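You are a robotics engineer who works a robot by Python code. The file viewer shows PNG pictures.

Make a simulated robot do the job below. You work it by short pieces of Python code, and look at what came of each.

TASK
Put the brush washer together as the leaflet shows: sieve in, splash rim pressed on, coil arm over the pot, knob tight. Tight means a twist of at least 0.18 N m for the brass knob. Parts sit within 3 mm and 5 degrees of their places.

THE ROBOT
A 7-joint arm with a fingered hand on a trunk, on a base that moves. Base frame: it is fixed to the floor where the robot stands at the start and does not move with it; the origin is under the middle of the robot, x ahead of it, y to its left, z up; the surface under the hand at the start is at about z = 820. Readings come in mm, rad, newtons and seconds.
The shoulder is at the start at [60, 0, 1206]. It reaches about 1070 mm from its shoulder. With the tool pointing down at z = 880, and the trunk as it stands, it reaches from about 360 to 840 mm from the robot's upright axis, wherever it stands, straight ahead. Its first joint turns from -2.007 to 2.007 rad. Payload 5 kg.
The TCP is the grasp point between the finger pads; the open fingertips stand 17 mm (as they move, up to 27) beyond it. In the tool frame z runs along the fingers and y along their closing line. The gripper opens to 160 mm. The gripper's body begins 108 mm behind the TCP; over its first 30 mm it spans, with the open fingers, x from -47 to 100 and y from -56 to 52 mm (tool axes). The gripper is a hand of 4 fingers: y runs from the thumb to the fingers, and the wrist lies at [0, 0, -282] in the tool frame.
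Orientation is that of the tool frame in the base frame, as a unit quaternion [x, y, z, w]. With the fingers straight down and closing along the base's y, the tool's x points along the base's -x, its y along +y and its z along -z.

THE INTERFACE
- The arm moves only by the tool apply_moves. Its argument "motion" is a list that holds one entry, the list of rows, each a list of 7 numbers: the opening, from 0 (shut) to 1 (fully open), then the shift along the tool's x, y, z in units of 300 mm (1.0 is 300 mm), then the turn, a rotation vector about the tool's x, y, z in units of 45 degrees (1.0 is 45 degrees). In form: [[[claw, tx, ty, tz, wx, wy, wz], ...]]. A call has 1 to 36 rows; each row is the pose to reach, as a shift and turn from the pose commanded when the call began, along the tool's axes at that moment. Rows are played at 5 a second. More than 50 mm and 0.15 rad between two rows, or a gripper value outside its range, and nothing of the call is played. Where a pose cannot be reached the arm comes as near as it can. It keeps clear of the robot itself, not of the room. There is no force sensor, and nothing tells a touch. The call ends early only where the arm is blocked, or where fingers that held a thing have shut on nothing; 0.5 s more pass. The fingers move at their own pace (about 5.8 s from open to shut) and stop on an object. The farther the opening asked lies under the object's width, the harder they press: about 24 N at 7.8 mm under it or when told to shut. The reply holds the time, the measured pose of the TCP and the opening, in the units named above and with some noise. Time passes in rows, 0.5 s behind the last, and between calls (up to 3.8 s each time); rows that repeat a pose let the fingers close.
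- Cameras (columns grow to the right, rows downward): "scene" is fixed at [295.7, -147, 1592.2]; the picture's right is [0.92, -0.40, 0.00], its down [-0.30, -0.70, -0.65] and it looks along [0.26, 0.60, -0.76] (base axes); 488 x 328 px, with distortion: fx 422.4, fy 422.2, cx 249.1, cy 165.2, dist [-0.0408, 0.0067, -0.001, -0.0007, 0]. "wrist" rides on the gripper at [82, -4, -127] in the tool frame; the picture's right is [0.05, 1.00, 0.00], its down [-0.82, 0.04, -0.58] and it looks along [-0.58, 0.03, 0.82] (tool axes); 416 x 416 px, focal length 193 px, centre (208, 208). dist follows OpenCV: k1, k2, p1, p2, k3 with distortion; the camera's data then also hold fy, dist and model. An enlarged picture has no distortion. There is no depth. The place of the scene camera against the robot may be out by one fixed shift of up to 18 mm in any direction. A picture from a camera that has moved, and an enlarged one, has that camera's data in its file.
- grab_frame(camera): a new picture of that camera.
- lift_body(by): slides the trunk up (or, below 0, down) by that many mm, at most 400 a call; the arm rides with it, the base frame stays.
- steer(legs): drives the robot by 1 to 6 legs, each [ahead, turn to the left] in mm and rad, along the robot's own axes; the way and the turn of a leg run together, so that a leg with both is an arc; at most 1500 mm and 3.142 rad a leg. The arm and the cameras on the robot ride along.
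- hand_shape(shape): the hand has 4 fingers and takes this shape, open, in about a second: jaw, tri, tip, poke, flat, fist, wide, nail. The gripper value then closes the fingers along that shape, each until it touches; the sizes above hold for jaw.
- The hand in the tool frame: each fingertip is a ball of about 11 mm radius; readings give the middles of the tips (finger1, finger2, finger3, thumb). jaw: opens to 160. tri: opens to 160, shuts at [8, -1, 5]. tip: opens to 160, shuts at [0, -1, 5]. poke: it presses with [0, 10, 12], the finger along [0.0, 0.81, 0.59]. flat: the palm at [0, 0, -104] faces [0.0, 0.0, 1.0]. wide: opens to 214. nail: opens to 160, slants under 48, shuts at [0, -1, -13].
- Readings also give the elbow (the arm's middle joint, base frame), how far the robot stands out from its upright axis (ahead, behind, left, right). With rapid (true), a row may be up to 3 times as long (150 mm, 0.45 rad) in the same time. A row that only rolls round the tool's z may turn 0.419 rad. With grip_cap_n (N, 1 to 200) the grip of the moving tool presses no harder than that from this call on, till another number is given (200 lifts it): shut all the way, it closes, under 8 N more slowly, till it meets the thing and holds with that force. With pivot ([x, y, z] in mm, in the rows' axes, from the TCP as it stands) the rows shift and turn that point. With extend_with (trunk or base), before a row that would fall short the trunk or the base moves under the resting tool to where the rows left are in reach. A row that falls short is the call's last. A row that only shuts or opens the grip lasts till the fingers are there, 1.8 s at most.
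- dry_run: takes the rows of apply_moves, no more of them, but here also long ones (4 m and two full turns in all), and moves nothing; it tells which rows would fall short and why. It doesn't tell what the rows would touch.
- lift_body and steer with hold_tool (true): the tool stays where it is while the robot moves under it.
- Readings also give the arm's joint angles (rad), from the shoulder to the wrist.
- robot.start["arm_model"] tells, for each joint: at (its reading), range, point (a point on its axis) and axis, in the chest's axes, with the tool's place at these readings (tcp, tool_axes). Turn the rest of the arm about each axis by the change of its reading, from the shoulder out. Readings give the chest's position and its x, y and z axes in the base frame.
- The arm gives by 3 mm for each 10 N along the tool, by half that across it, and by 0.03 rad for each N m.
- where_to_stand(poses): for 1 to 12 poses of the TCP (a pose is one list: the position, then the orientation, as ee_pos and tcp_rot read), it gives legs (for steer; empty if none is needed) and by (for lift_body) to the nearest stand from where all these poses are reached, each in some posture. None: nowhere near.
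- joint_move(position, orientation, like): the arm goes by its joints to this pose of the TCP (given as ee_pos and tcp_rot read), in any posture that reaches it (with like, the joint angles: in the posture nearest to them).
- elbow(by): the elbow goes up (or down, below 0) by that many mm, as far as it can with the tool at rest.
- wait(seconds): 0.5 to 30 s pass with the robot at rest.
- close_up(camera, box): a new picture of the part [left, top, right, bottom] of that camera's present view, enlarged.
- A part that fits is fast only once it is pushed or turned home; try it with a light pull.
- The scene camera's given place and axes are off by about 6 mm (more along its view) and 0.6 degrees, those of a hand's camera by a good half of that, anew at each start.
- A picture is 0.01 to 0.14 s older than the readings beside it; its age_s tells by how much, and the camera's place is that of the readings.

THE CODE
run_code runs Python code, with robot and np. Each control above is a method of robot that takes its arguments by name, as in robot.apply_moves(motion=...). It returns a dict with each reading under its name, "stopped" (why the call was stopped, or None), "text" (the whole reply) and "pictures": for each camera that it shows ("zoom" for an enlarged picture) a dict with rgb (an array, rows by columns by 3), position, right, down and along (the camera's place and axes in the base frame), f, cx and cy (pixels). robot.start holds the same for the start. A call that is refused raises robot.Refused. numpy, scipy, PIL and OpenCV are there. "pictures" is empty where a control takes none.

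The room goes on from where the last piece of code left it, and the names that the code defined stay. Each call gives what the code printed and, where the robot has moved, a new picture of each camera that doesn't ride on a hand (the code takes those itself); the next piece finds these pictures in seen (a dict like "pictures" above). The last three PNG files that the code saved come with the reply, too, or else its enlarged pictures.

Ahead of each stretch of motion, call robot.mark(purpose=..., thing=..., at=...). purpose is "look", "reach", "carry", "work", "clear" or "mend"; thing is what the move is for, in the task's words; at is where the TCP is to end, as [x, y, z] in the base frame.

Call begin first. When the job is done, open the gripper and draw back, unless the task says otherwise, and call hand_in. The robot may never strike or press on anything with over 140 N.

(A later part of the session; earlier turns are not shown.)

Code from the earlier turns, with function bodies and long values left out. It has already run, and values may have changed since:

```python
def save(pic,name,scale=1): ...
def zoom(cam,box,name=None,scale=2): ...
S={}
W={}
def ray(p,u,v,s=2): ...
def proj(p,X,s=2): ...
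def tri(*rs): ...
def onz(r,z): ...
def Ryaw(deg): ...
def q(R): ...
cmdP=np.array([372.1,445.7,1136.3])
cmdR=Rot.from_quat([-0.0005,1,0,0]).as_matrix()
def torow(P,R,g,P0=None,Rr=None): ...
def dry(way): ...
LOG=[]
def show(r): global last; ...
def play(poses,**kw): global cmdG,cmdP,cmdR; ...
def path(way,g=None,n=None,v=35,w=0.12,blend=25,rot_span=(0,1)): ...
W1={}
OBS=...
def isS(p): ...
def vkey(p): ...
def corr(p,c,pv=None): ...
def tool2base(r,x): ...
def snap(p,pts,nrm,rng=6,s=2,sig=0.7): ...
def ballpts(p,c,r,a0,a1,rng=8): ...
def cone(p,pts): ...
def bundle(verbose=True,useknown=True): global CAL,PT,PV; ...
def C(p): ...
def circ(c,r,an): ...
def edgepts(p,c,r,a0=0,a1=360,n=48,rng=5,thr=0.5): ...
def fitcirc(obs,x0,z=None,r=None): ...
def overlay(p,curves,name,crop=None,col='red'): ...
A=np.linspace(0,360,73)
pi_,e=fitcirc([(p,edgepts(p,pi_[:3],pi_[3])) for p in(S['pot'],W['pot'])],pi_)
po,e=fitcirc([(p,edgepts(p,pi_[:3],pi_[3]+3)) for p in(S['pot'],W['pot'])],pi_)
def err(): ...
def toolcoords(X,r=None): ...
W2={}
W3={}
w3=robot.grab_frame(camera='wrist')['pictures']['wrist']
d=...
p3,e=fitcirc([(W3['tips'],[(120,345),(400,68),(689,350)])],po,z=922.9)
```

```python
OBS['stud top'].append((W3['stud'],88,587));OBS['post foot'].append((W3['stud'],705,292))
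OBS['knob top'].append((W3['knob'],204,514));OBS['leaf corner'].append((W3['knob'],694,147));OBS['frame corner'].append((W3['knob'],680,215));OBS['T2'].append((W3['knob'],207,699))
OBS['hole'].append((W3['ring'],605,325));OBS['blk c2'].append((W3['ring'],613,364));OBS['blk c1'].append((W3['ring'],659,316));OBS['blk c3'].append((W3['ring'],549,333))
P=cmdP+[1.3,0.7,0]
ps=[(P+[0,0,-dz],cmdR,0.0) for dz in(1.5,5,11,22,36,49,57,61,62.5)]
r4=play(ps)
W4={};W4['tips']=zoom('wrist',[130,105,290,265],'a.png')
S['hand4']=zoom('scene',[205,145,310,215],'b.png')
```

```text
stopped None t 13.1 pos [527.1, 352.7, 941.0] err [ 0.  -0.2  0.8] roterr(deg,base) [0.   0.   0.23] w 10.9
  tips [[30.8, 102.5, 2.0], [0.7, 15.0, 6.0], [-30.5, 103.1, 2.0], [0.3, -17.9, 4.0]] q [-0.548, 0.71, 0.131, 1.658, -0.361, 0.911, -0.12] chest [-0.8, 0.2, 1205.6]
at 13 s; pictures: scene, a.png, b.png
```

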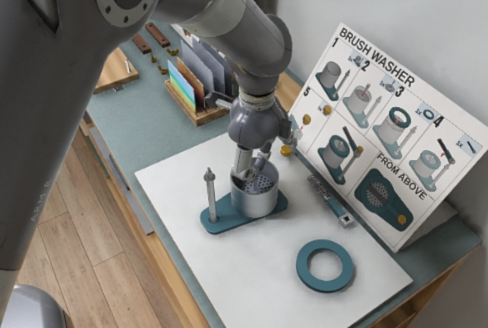

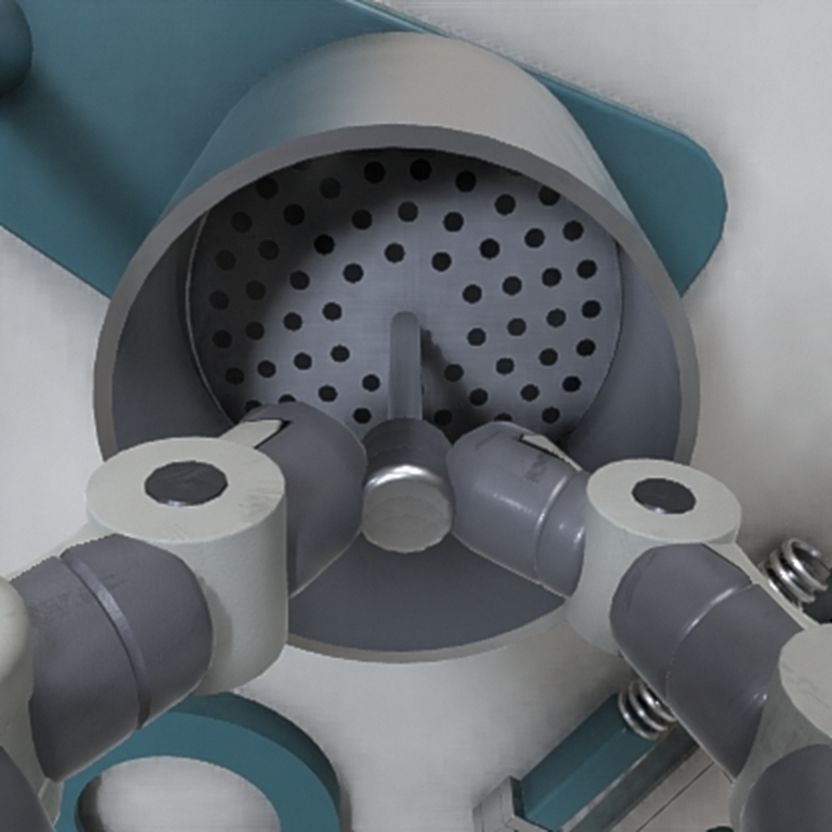

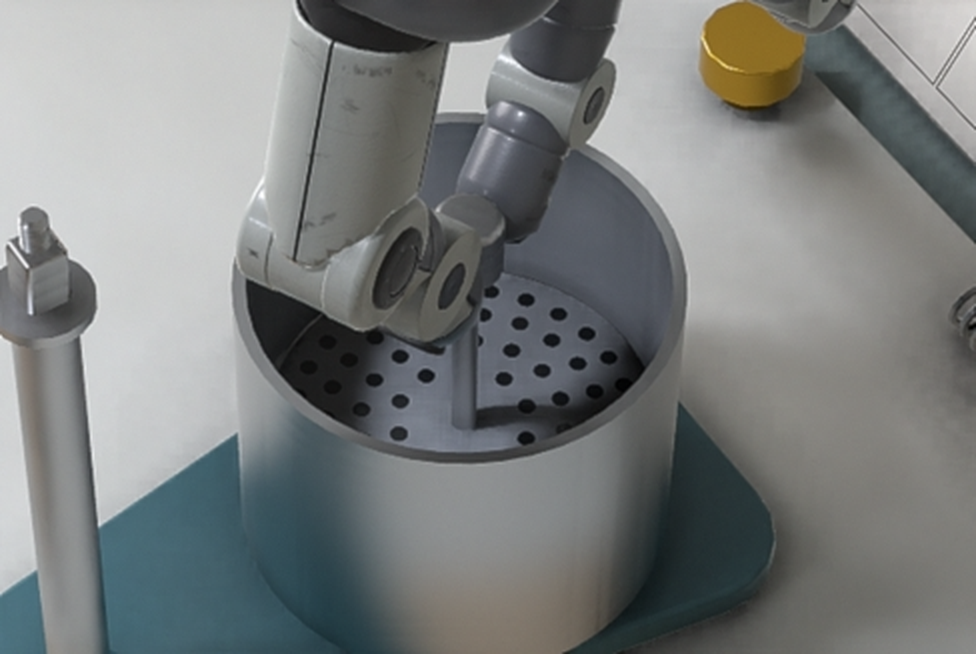

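```python
print(tri(ray(C(W4['tips']),405,323),ray(C(S['hand4']),465,421)),tri(ray(C(W4['tips']),407,511),ray(C(S['hand4']),469,220)))
robot.mark(purpose='clear',thing='sieve',at=[527,353,1000])
P=cmdP.copy()
r=play([(P,cmdR,32/160)])
robot.mark(purpose='reach',thing='splash rim',at=[586,151,850])
ps=path([P+[0,0,60],[545,290,1000],([586,151,915],Ryaw(15))],g=1.0,blend=35,w=0.14,rot_span=(0.12,1))
ps=[(a,b,(32/160 if a[2]<960 and a[1]>340 else c)) for a,b,c in ps]
print(len(ps))
r=play(ps)
r5=robot.hand_shape(shape='jaw');show(r5)
w5=robot.grab_frame(camera='wrist')['pictures']['wrist'];save(w5,'a.png',2)
S['pot5']=zoom('scene',[209,155,299,215],'b.png')
```

```text
(array([527.33, 351.43, 870.88]), [0.4, 0.4]) (array([527.45, 351.45, 942.31]), [0.0, 0.0])
stopped None t 14.6 pos [527.6, 353.0, 939.3] err [ 0.5  0.1 -0.9] roterr(deg,base) [0.   0.   0.23] w 31.4
  tips [[29.9, 121.7, -11.4], [0.3, 26.2, 6.1], [-30.4, 120.7, -11.2], [0.4, -28.9, 3.6]] q [-0.548, 0.712, 0.131, 1.656, -0.361, 0.911, -0.12] chest [-0.5, 0.4, 1205.5]
15
stopped None t 18.0 pos [586.8, 150.4, 912.3] err [ 0.8 -0.6 -2.7] roterr(deg,base) [0.08 0.24 0.06] w 159.6
  tips [[30.2, 123.5, -13.1], [0.4, 90.6, 6.9], [-31.0, 122.3, -11.5], [0.3, -92.9, 3.3]] q [-0.003, 0.716, 0.353, 1.794, -0.571, 0.813, -1.491] chest [-0.4, 0.2, 1205.5]
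stopped None t 18.9 pos [586.7, 150.6, 912.6] err [ 0.7 -0.4 -2.4] roterr(deg,base) [ 0.08  0.24 -0.07] w 159.9
  tips [[30.1, 91.2, 6.7], [0.4, 90.6, 6.9], [-30.0, 92.3, 5.3], [0.3, -92.9, 3.3]] q [-0.005, 0.716, 0.351, 1.794, -0.571, 0.813, -1.487] chest [-0.5, 0.2, 1205.5]
at 19 s; pictures: scene, a.png, b.png
```

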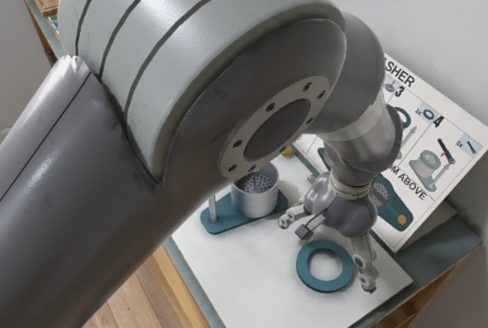

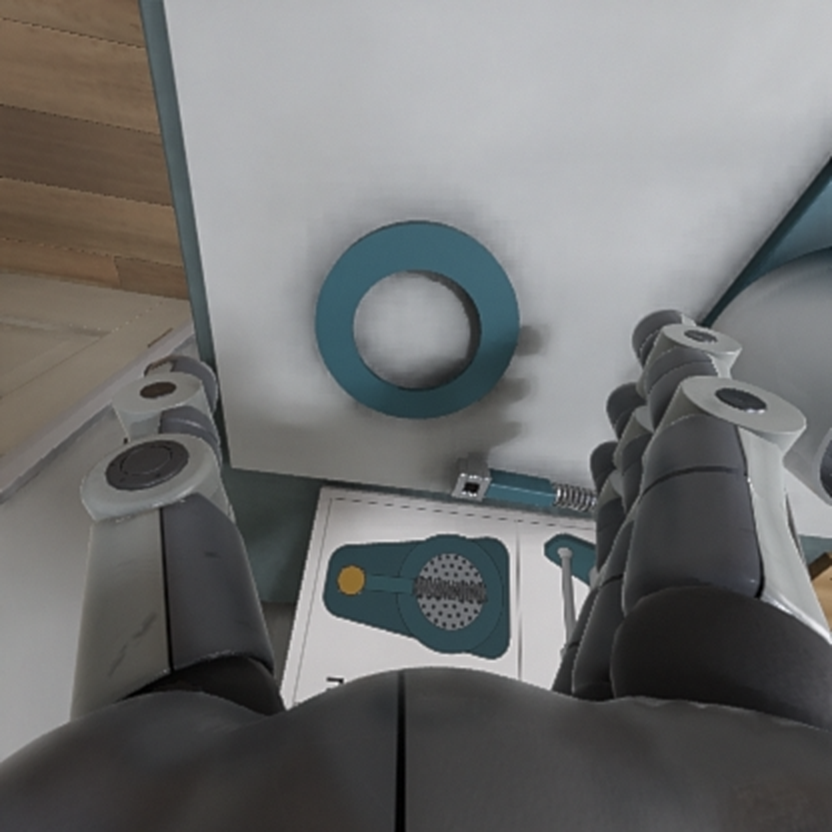

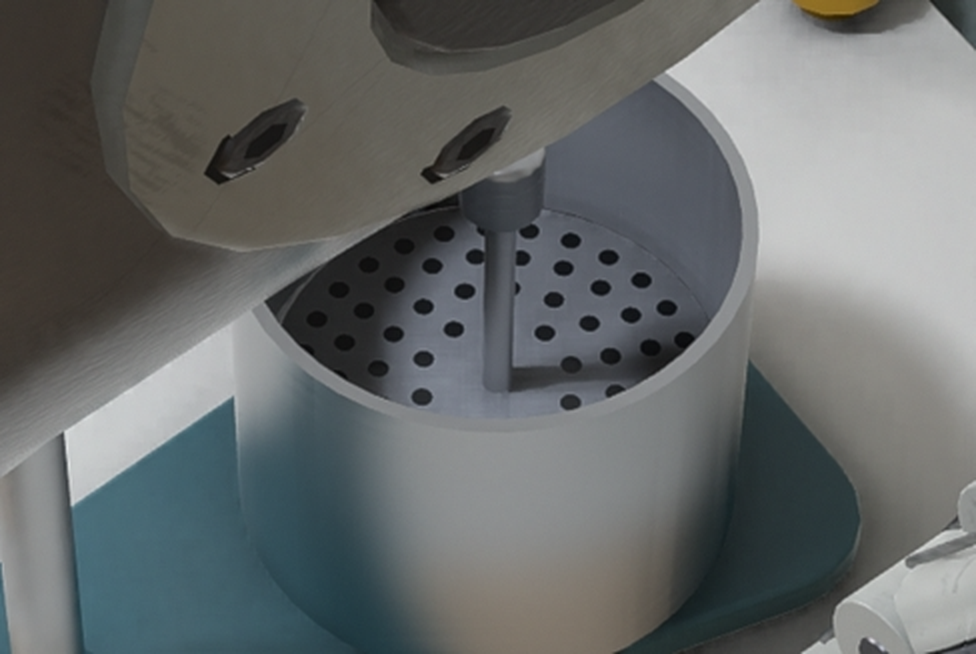

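```python
W5={}
W5['ring']=zoom('wrist',[150,100,270,220],'a.png')
W5['arm']=zoom('wrist',[218,215,298,295],'b.png')
W5['leaf']=zoom('wrist',[105,215,205,315],'c.png')
S['hand5']=zoom('scene',[265,200,415,300])
```

```text
at 19 s; pictures: a.png, b.png, c.png
```

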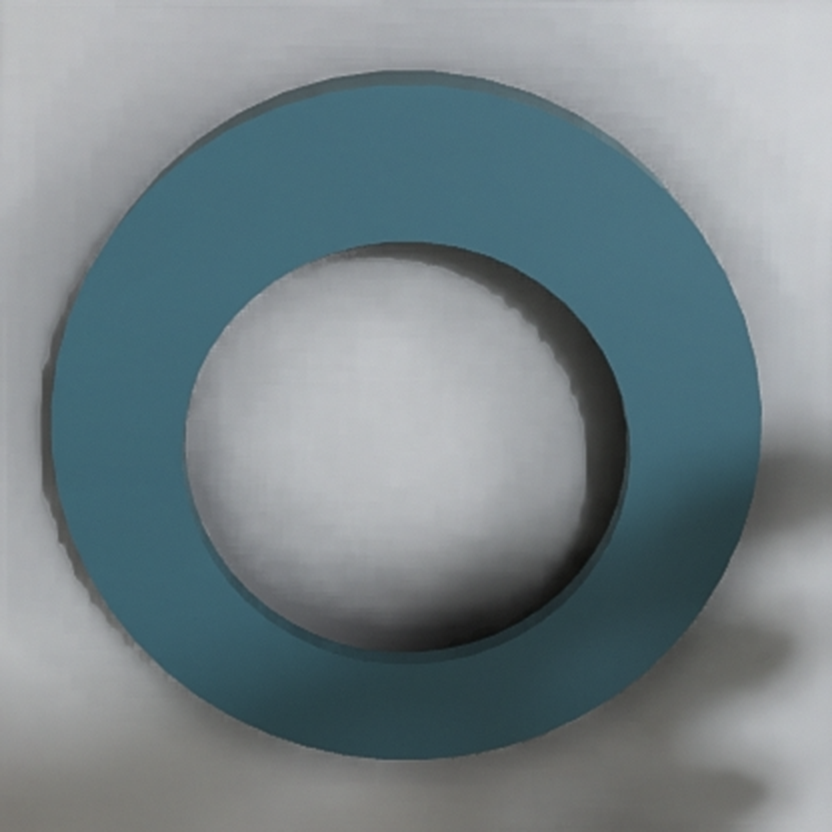

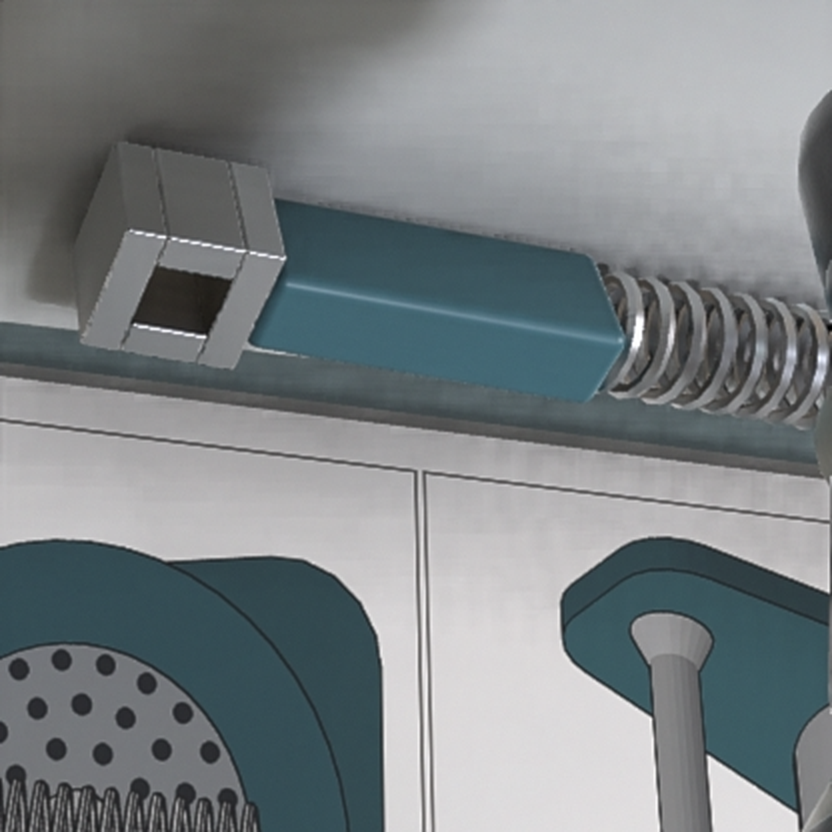

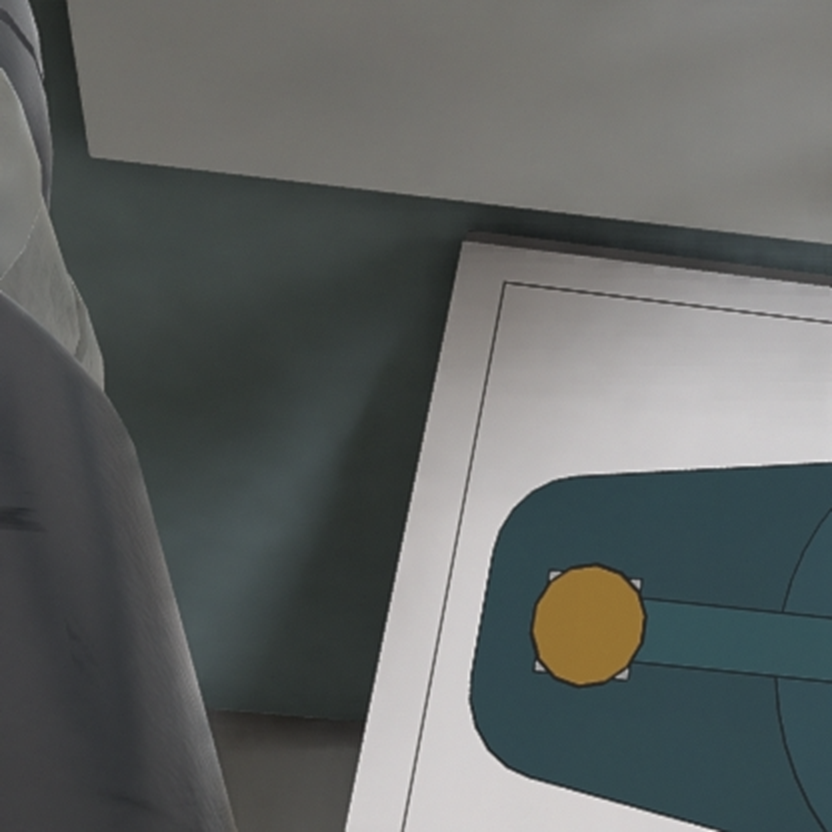

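```python
save(S['hand5'],'a.png',2)
S['lc']=zoom('scene',[350,205,470,285],'b.png')
```

```text
at 19 s; pictures: a.png, b.png
```

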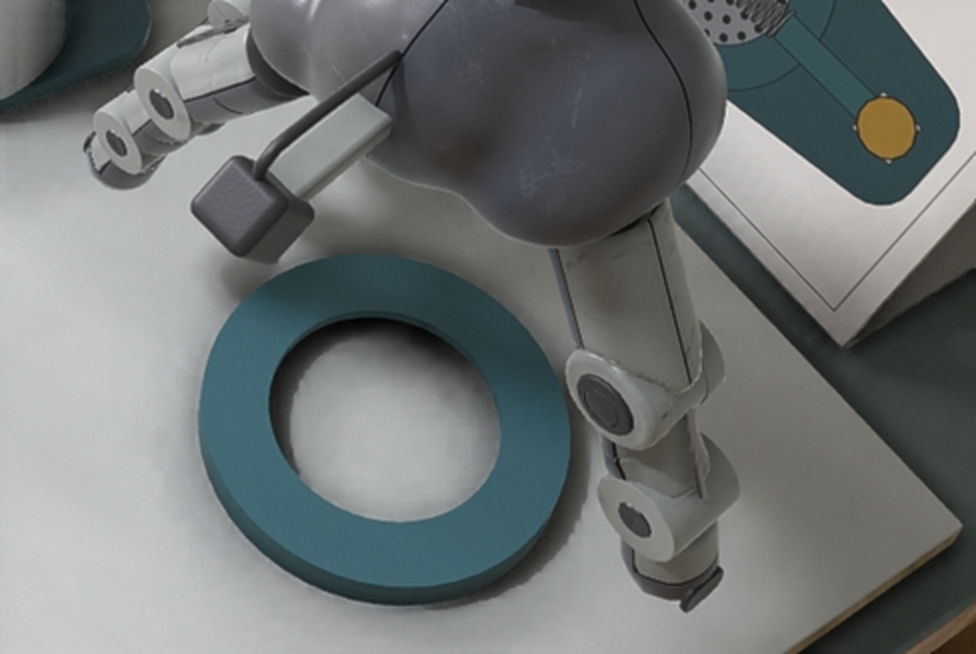

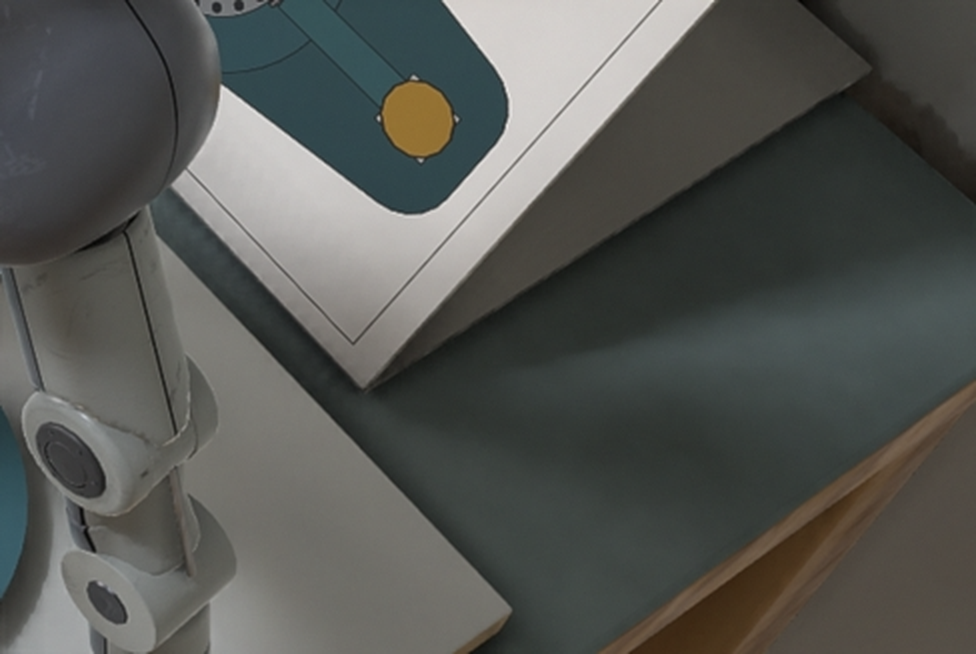

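```python
OBS['matC']=[(S['lc'],512,610),(W5['leaf'],89,156),(W3['ring'],392,625)]
OBS['fc2']=[(S['lc'],354,344),(W5['leaf'],505,282),(W3['ring'],553,525)]
OBS['pk2']=[(S['lc'],417.5,119),(W5['leaf'],588.5,626),(W3['ring'],692,651)]
OBS['T1'].append((W5['arm'],420,471))
OBS['hole'].append((W5['arm'],183,302));OBS['blk c1'].append((W5['arm'],236,369));OBS['blk c2'].append((W5['arm'],82,343));OBS['blk c3'].append((W5['arm'],129,230));OBS['blk c4'].append((W5['arm'],285,257))
OBS['blk b3']=[(W5['arm'],118,142),(S['arm'],643,641),(W['arm'],122,409)]
OBS['blk b4']=[(W5['arm'],268,167),(W1['arm'],160,540),(W['arm'],210,408)]
bundle()
ro,e=fitcirc([(S['ring'],[(175,290),(445,46),(790,350),(515,602),(680,140),(250,480)]),(W5['ring'],[(52,425),(762,420),(407,760),(407,85)])],[580,150,845,55]);print('ring outer',ro,e)
ri,e=fitcirc([(S['ring'],[(288,290),(460,141),(674,340),(505,494)]),(W5['ring'],[(185,448),(408,241),(630,448),(408,664)])],[580,150,845,35]);print('ring inner',ri,e)
rb,e=fitcirc([(S['ring'],[(170,320),(505,633),(300,566)]),(W5['ring'],[(407,70),(260,104),(560,106)])],[580,150,832,55],r=ro[3]);print('ring bottom',rb,e)
overlay(W5['ring'],[circ(x[:3],x[3],A) for x in(ro,ri,ro-[0,0,13,0])],'a.png')
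overlay(S['ring'],[circ(x[:3],x[3],A) for x in(ro,ri,ro-[0,0,13,0])],'b.png')
for c,R_,r in LOG: print(np.array(r['ee_pos'])-c,r['tcp_rot'])
```

```text
cal [-5.73  3.33 -3.57  0.32  0.59  0.14 -0.4  -0.31 -2.42  0.31 -0.08 -0.06] 
sd [1.52 1.42 1.66 0.08 0.1  0.08 0.53 0.63 0.91 0.07 0.09 0.09] pt sd [0.46 0.46 0.98 0.49 0.52 1.07 0.46 0.47 0.94]
stud top [ 425.62  335.55 1008.5 ] [0.5, 1.3, 0.6]
post foot [425.7  335.52 843.21] [0.1, 1.0, 0.8]
sieve top [561.81 490.59 909.55] [0.8, 1.2, 1.0, 1.9]
sieve foot [561.93 490.67 837.57] [0.1, 0.3, 1.1, 2.0]
knob top [652.22 447.35 853.37] [0.3, 1.3, 0.9]
hole [678.44 219.94 851.72] [1.1, 1.1, 1.0, 0.1, 0.7]
blk c1 [688.07 231.49 851.82] [3.7, 2.8, 0.9, 2.0, 1.3]
blk c2 [690.08 209.82 851.53] [1.4, 1.0, 0.3, 0.9, 0.7]
blk c3 [668.66 208.35 851.53] [0.7, 0.8, 1.2, 0.3, 0.8]
blk c4 [667.06 229.88 851.35] [1.3, 2.8, 1.5, 1.6]
leaf corner [679.93 536.83 826.89] [0.2, 1.2, 0.2, 0.5]
frame corner [684.28 528.28 832.81] [0.5, 0.7, 0.5, 0.5]
matA [648.9  588.29 832.83] [0.8, 1.1, 0.4]
woodhole [697.63 597.13 833.45] [0.1, 0.8, 0.1]
T1 [718.42 278.77 833.05] [1.3, 0.7, 0.4, 1.0]
T2 [697.79 428.82 833.31] [0.3, 1.4, 1.8, 0.4]
pknob [764.91 325.77 925.5 ] [1.1, 0.8, 1.8]
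T3 [782.59 287.78 946.47] [0.9, 1.1]
T4 [776.68 337.98 948.  ] [1.3, 1.0, 0.4]
matB [302.59 534.28 837.79] [0.4, 0.3]
matC [729.46  54.39 833.38] [0.8, 0.9, 1.5]
fc2 [738.53 129.66 833.21] [0.8, 0.5, 0.5]
pk2 [763.34 158.14 882.58] [0.7, 0.5, 0.5]
blk b3 [668.6  208.25 834.36] [0.8, 1.3, 0.7]
blk b4 [666.84 229.92 834.03] [1.2, 0.6, 1.3]
known mm [ 0.76 -1.06]
known mm [ 0.96 -0.57]
[array([-0.02,  0.12, -0.07,  0.01, -0.  , -0.01]), array([-0.05, -0.27, -0.38,  0.  ,  0.  ,  0.02]), array([-0.09,  0.01,  0.29,  0.01, -0.04,  0.01]), array([ 0.2 ,  0.04,  0.27, -0.03,  0.05, -0.01]), array([-0.16,  0.24, -0.11,  0.01, -0.03, -0.01])]
ring outer [585.14 150.41 846.74  54.96] 0.08
ring inner [585.44 150.56 846.07  34.88] 0.04
ring bottom [585.46 150.72 832.85  54.96] 0.05
[0. 0. 0.] [-0.001, 1.0, 0.0, 0.0]
[ 1.4 -0.7 -0.6] [0.461, 0.887, 0.0, 0.0]
[ 0.6 -0.2  0.1] [0.461, 0.887, 0.0, 0.0]
[0.5 0.  0.3] [0.46, 0.888, 0.0, 0.0]
[ 0.6 -0.8 -0.5] [0.46, 0.888, 0.0, 0.0]
[ 0.  -0.2  0.8] [0.46, 0.888, 0.0, 0.0]
[ 0.5  0.1 -0.9] [0.46, 0.888, 0.0, 0.0]
[ 0.8 -0.6 -2.7] [-0.131, 0.991, 0.001, -0.002]
[ 0.7 -0.4 -2.4] [-0.13, 0.992, 0.001, -0.002]
at 19 s; pictures: a.png, b.png
```

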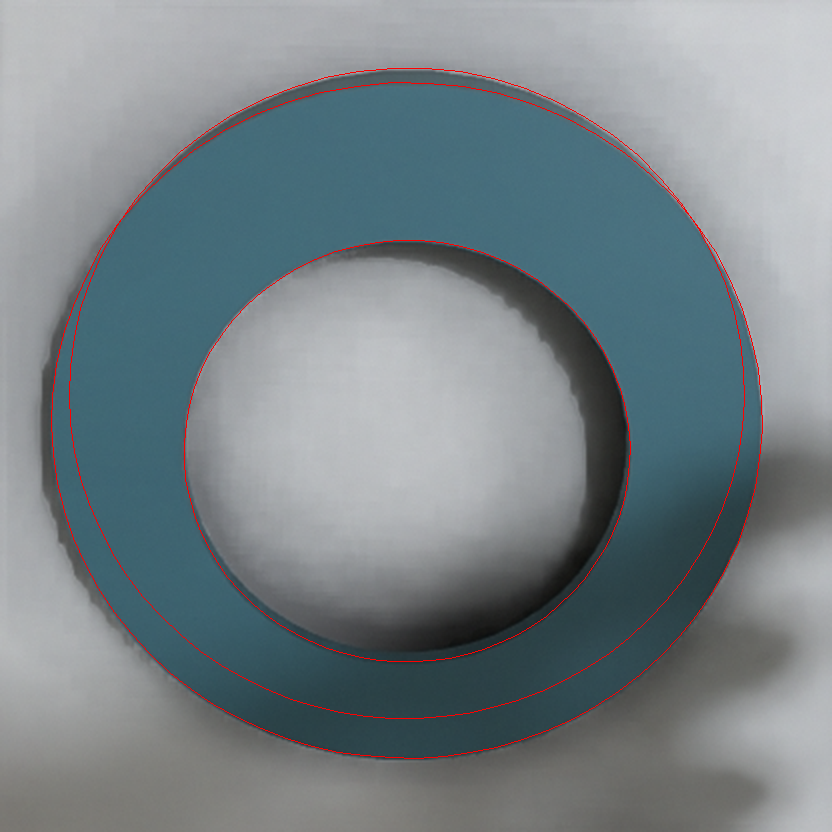

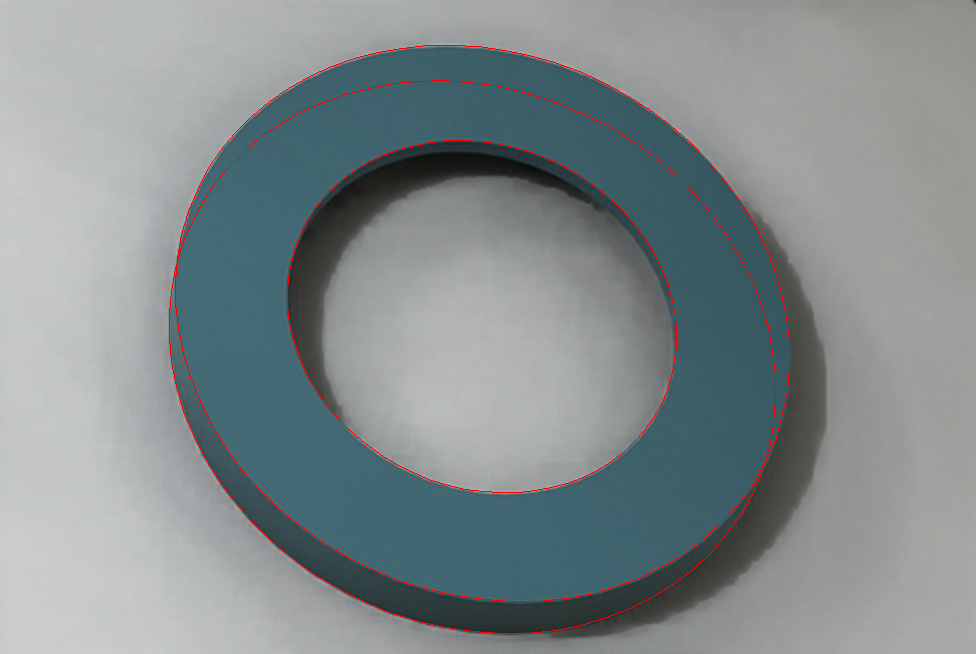

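```python
tgt=np.array([585.2,150.9,851.0])
robot.mark(purpose='reach',thing='splash rim',at=tgt.tolist())
r6=play(path([(tgt-[0.6,-0.4,-1.8],Ryaw(15))],g=124/160,n=7))
W6={};W6['tips']=zoom('wrist',[90,80,330,320],'a.png')
S['hand6']=zoom('scene',[275,225,395,305],'b.png')
```

```text
stopped None t 20.7 pos [585.9, 148.8, 852.8] err [ 1.3 -2.5  0. ] roterr(deg,base) [ 0.08  0.24 -0.07] w 122.7
  tips [[30.8, 71.9, 6.8], [0.1, 72.3, 6.7], [-29.9, 71.4, 6.9], [-0.5, -73.4, 3.6]] q [-0.035, 0.829, 0.311, 1.78, -0.588, 0.696, -1.417] chest [-0.3, 0.3, 1205.5]
at 21 s; pictures: scene, a.png, b.png
```

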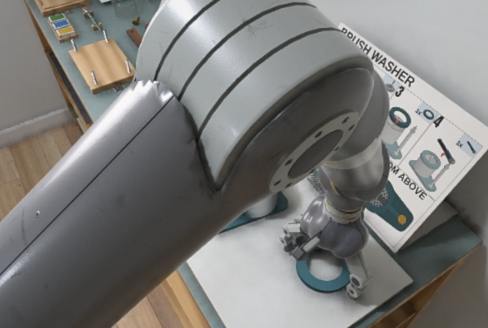

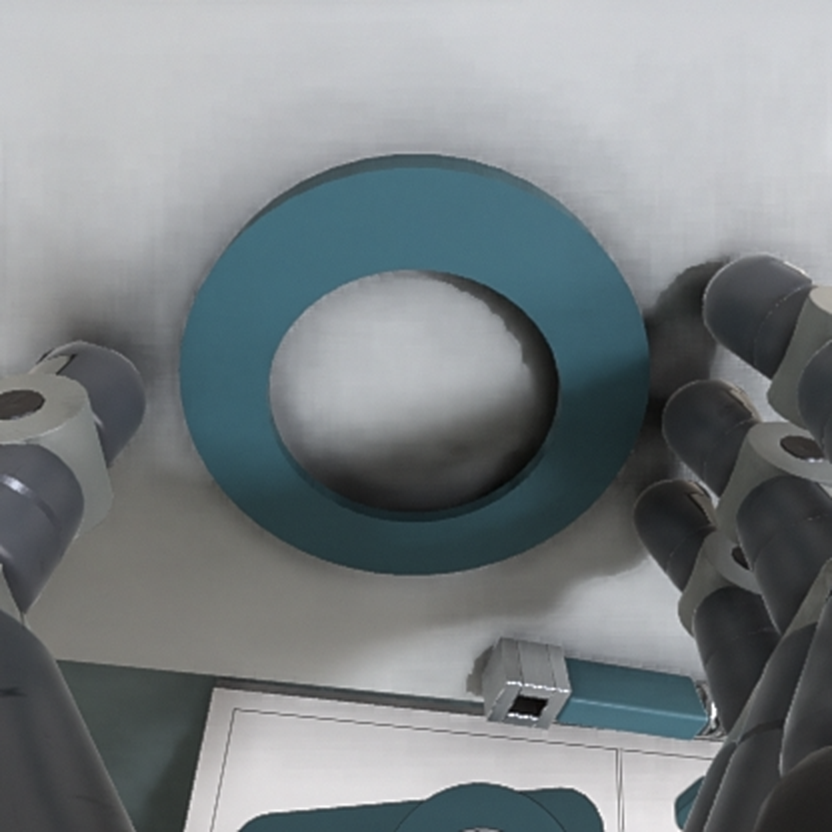

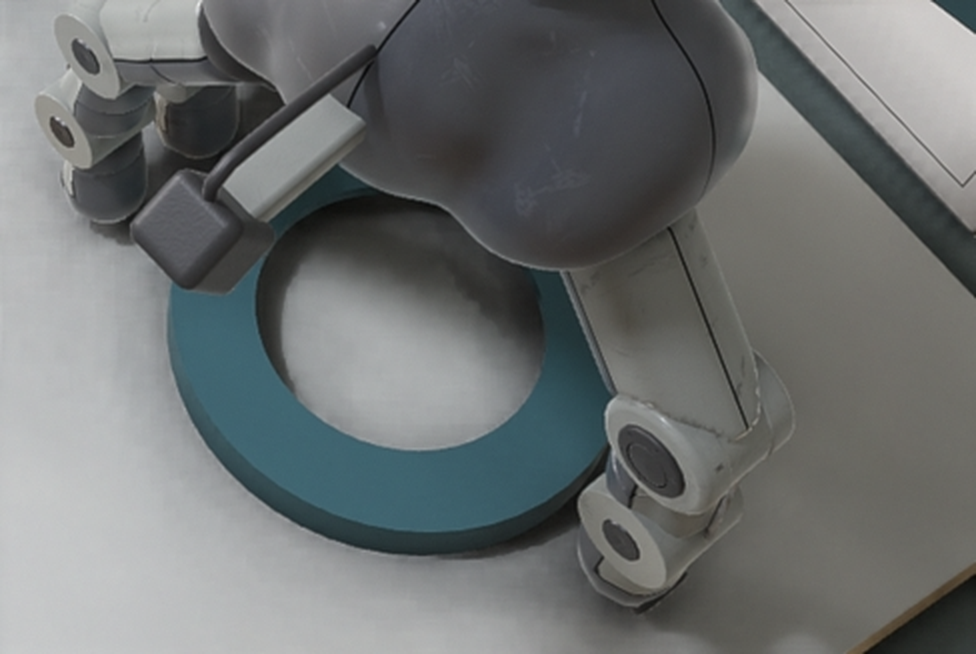

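```python
p=W6['tips']
x,e=fitcirc([(p,edgepts(p,[585.3,150.5,846.4],55,-75,105,rng=6))],ro,r=55);print(x,e,toolcoords(x[:3]))
W6['f']=zoom('wrist',[260,145,360,245],'a.png');W6['t']=zoom('wrist',[80,160,150,230],'b.png')
def ballcurve(p,X,rad):
    pc=C(p);d=X-pc['position'];L=np.linalg.norm(d);d/=L;a=np.cross(d,[0,0,1.]);a/=np.linalg.norm(a);b=np.cross(d,a)
    an=np.radians(A);rr=rad*np.sqrt(1-(rad/L)**2)
    return X-d*rad*rad/L+rr*(np.cos(an)[:,None]*a+np.sin(an)[:,None]*b)
T=[tool2base(r6,t) for t in r6['fingertips']]
for p,n in((W6['f'],'a.png'),(W6['t'],'b.png'),(S['hand6'],'c.png')):
    overlay(p,[ballcurve(p,X,11) for X in T],n)
```

```text
[586.71 151.51 846.72  55.  ] 0.08 [-1.51  2.4   6.08]
at 21 s; pictures: a.png, b.png, c.png
```

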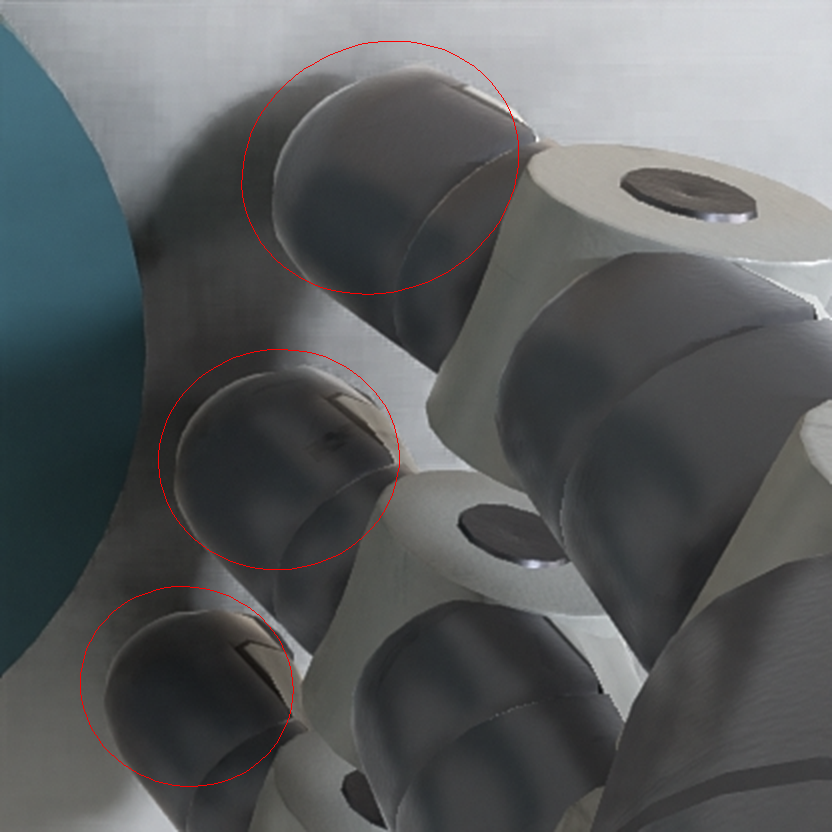

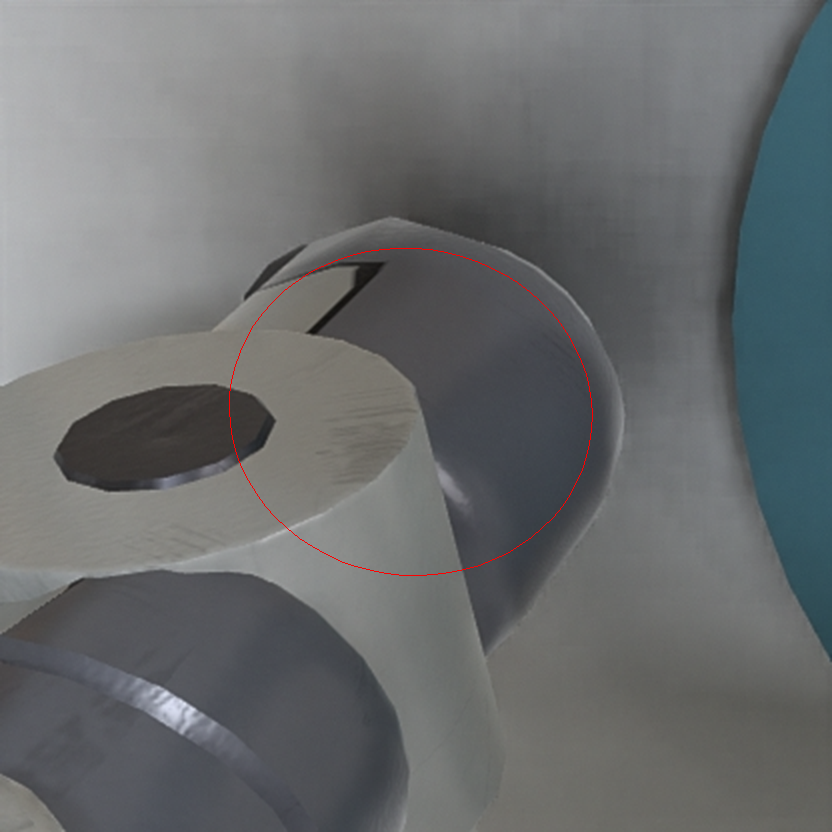

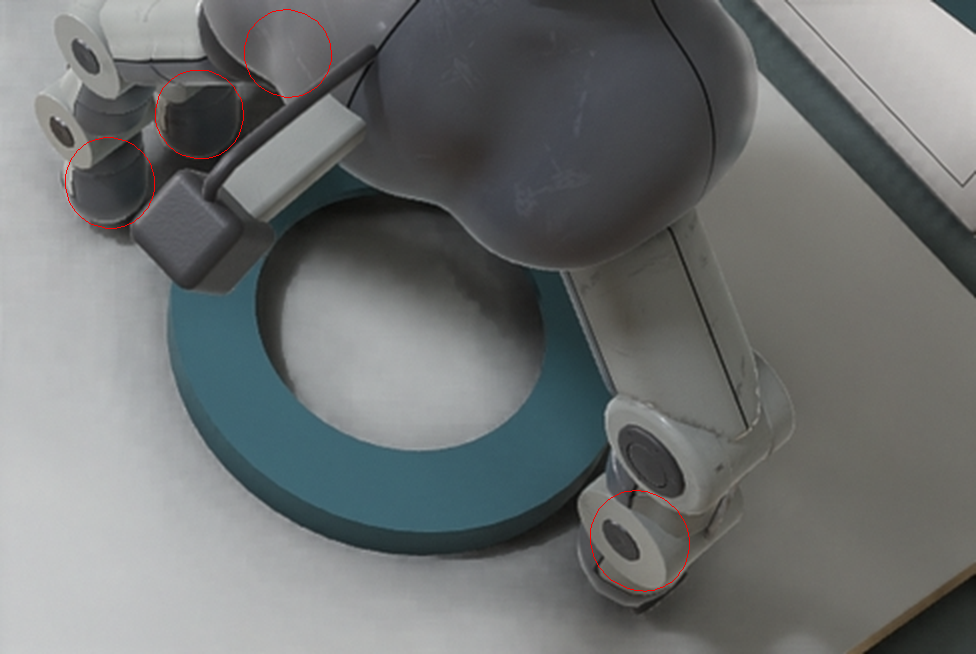

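```python
P=cmdP+cmdR@np.array([-1.2,1.4,1.7])
r7=play([(P,cmdR,118/160),(P,cmdR,0.0),(P,cmdR,0.0)],grip_cap_n=20)
W7={};W7['tips']=zoom('wrist',[90,80,330,320],'a.png')
S['hand7']=zoom('scene',[275,225,395,305],'b.png')
p=W7['tips']
x,e=fitcirc([(p,edgepts(p,[586,151,846.4],55,-45,75,rng=8)),(p,[])],ro,r=55,z=846.5);print(x,e,toolcoords(x[:3]))
```

```text
stopped None t 23.1 pos [587.3, 151.8, 850.9] err [ 1.9  -1.16 -0.2 ] roterr(deg,base) [-0.14  0.21 -0.18] w 92.8
  tips [[30.0, 54.0, 6.2], [0.6, 61.4, 5.9], [-30.0, 53.5, 6.0], [-0.2, -64.3, 3.1]] q [-0.04, 0.834, 0.307, 1.775, -0.59, 0.696, -1.414] chest [-0.6, 0.2, 1205.5]
[586.53 149.83 846.5   55.  ] 0.07 [ 1.23 -1.7   4.41]
at 23 s; pictures: scene, a.png, b.png
```

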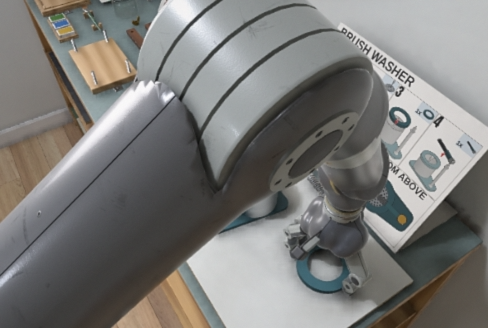

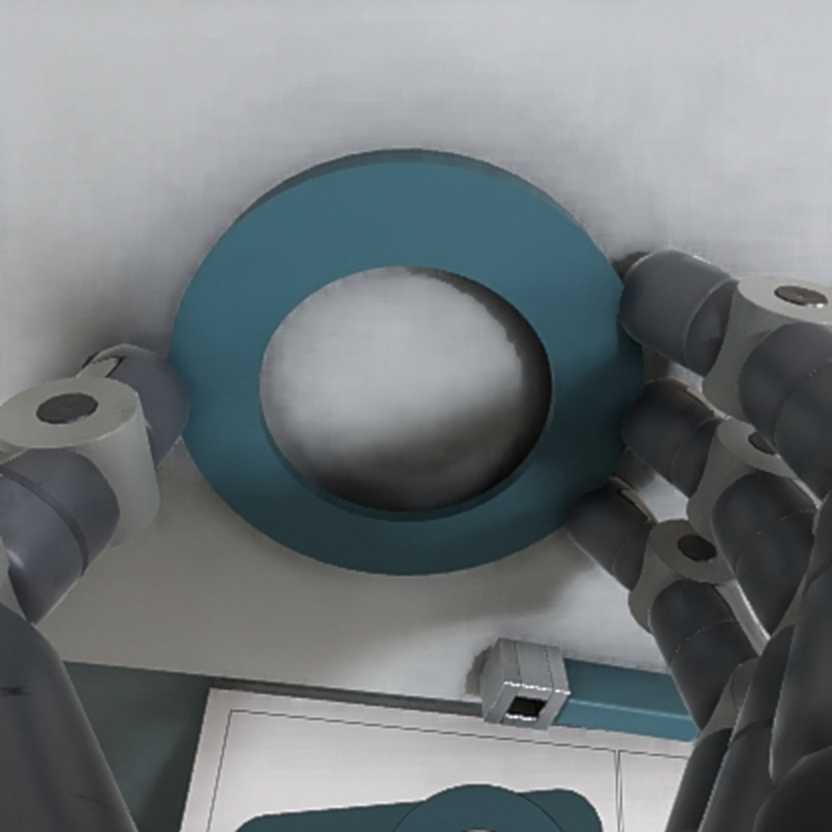

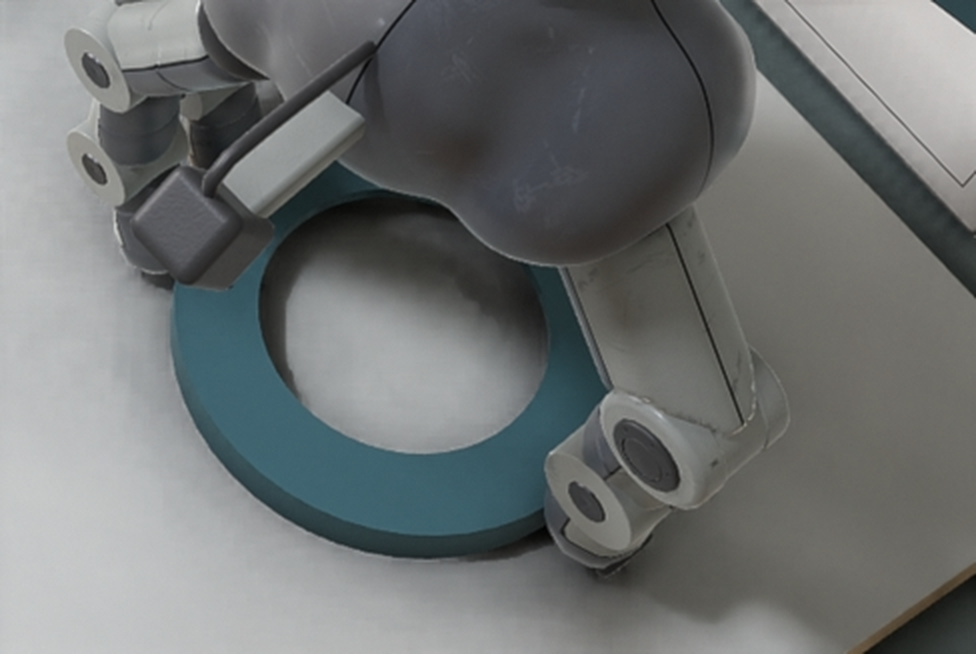

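```python
pi_,e=fitcirc([(p,edgepts(p,pi_[:3],pi_[3],rng=8)) for p in(S['pot'],W['pot'])],pi_);print('pot inner',pi_,e)
POT=pi_[:3].copy()
tgt=np.r_[POT[:2],949]-cmdR@np.array([0.6,-1.7,0])
robot.mark(purpose='carry',thing='splash rim',at=[tgt[0],tgt[1],932])
r8=play(path([cmdP+[0,0,130],[tgt[0],tgt[1],995],(tgt-[0.8,-0.6,-0.3],Ryaw(15))],v=32,blend=30))
W8={};W8['tips']=zoom('wrist',[110,85,310,285],'a.png')
S['hand8']=zoom('scene',[200,135,320,215],'b.png')
w8=robot.grab_frame(camera='wrist')['pictures']['wrist'];save(w8,'c.png',2)
```

```text
pot inner [524.78 350.45 924.07  46.83] 0.11
stopped None t 27.1 pos [524.8, 352.5, 949.0] err [ 0.68 -0.34 -0.3 ] roterr(deg,base) [ 0.23  0.03 -0.18] w 92.2
  tips [[30.0, 54.0, 6.2], [0.6, 61.4, 5.9], [-30.0, 53.5, 6.0], [-0.2, -64.3, 3.1]] q [-0.353, 0.726, 0.4, 1.669, -0.609, 0.956, -1.178] chest [-0.5, 0.3, 1205.5]
at 27 s; pictures: scene, a.png, b.png, c.png
```

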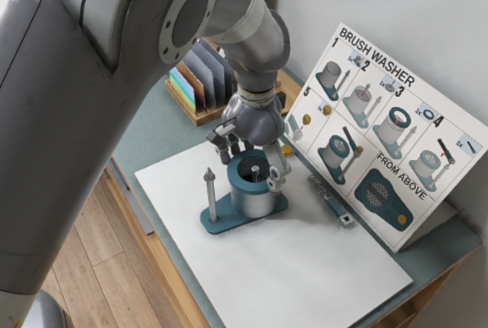

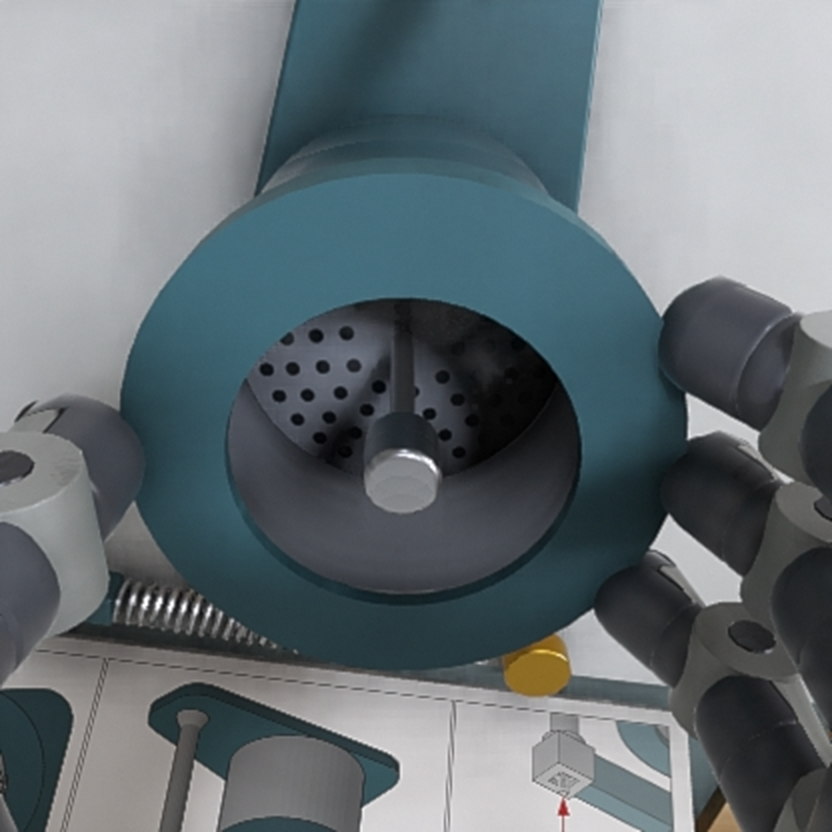

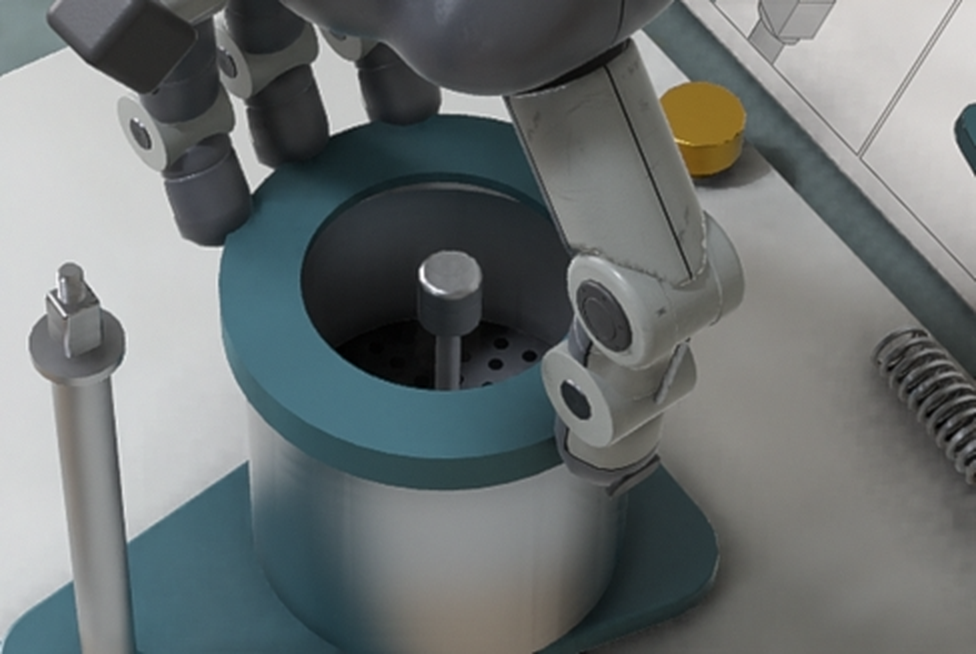

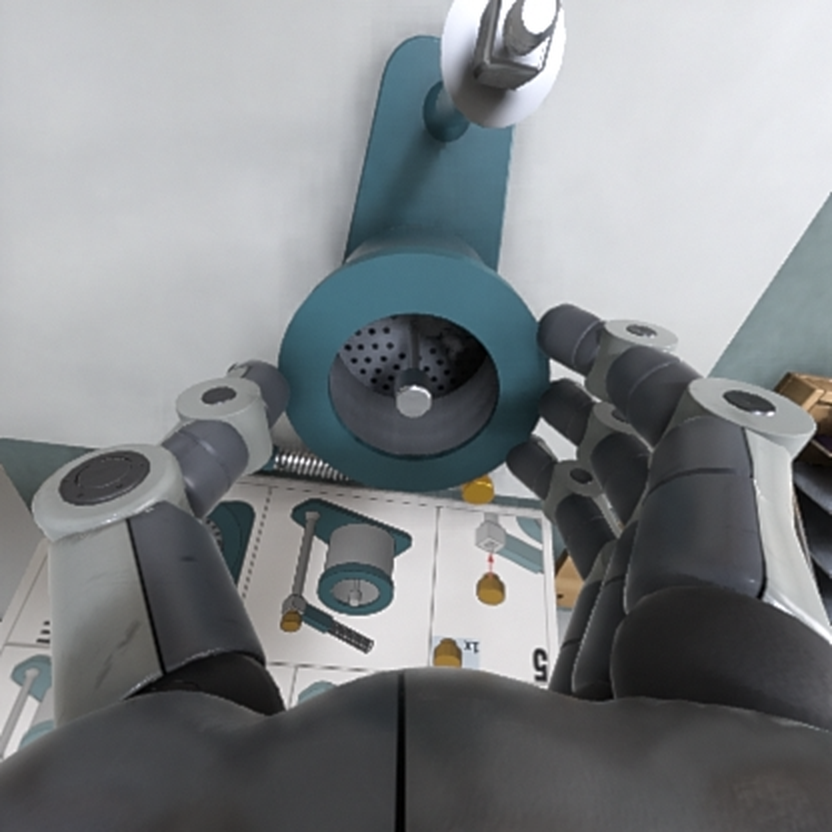

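```python
W8['stud']=zoom('wrist',[200,0,300,100],'a.png')
W8['leaf']=zoom('wrist',[125,215,285,375],'b.png')
S['hand8b']=zoom('scene',[208,147,298,207],'c.png')
```

```text
at 27 s; pictures: a.png, b.png, c.png
```

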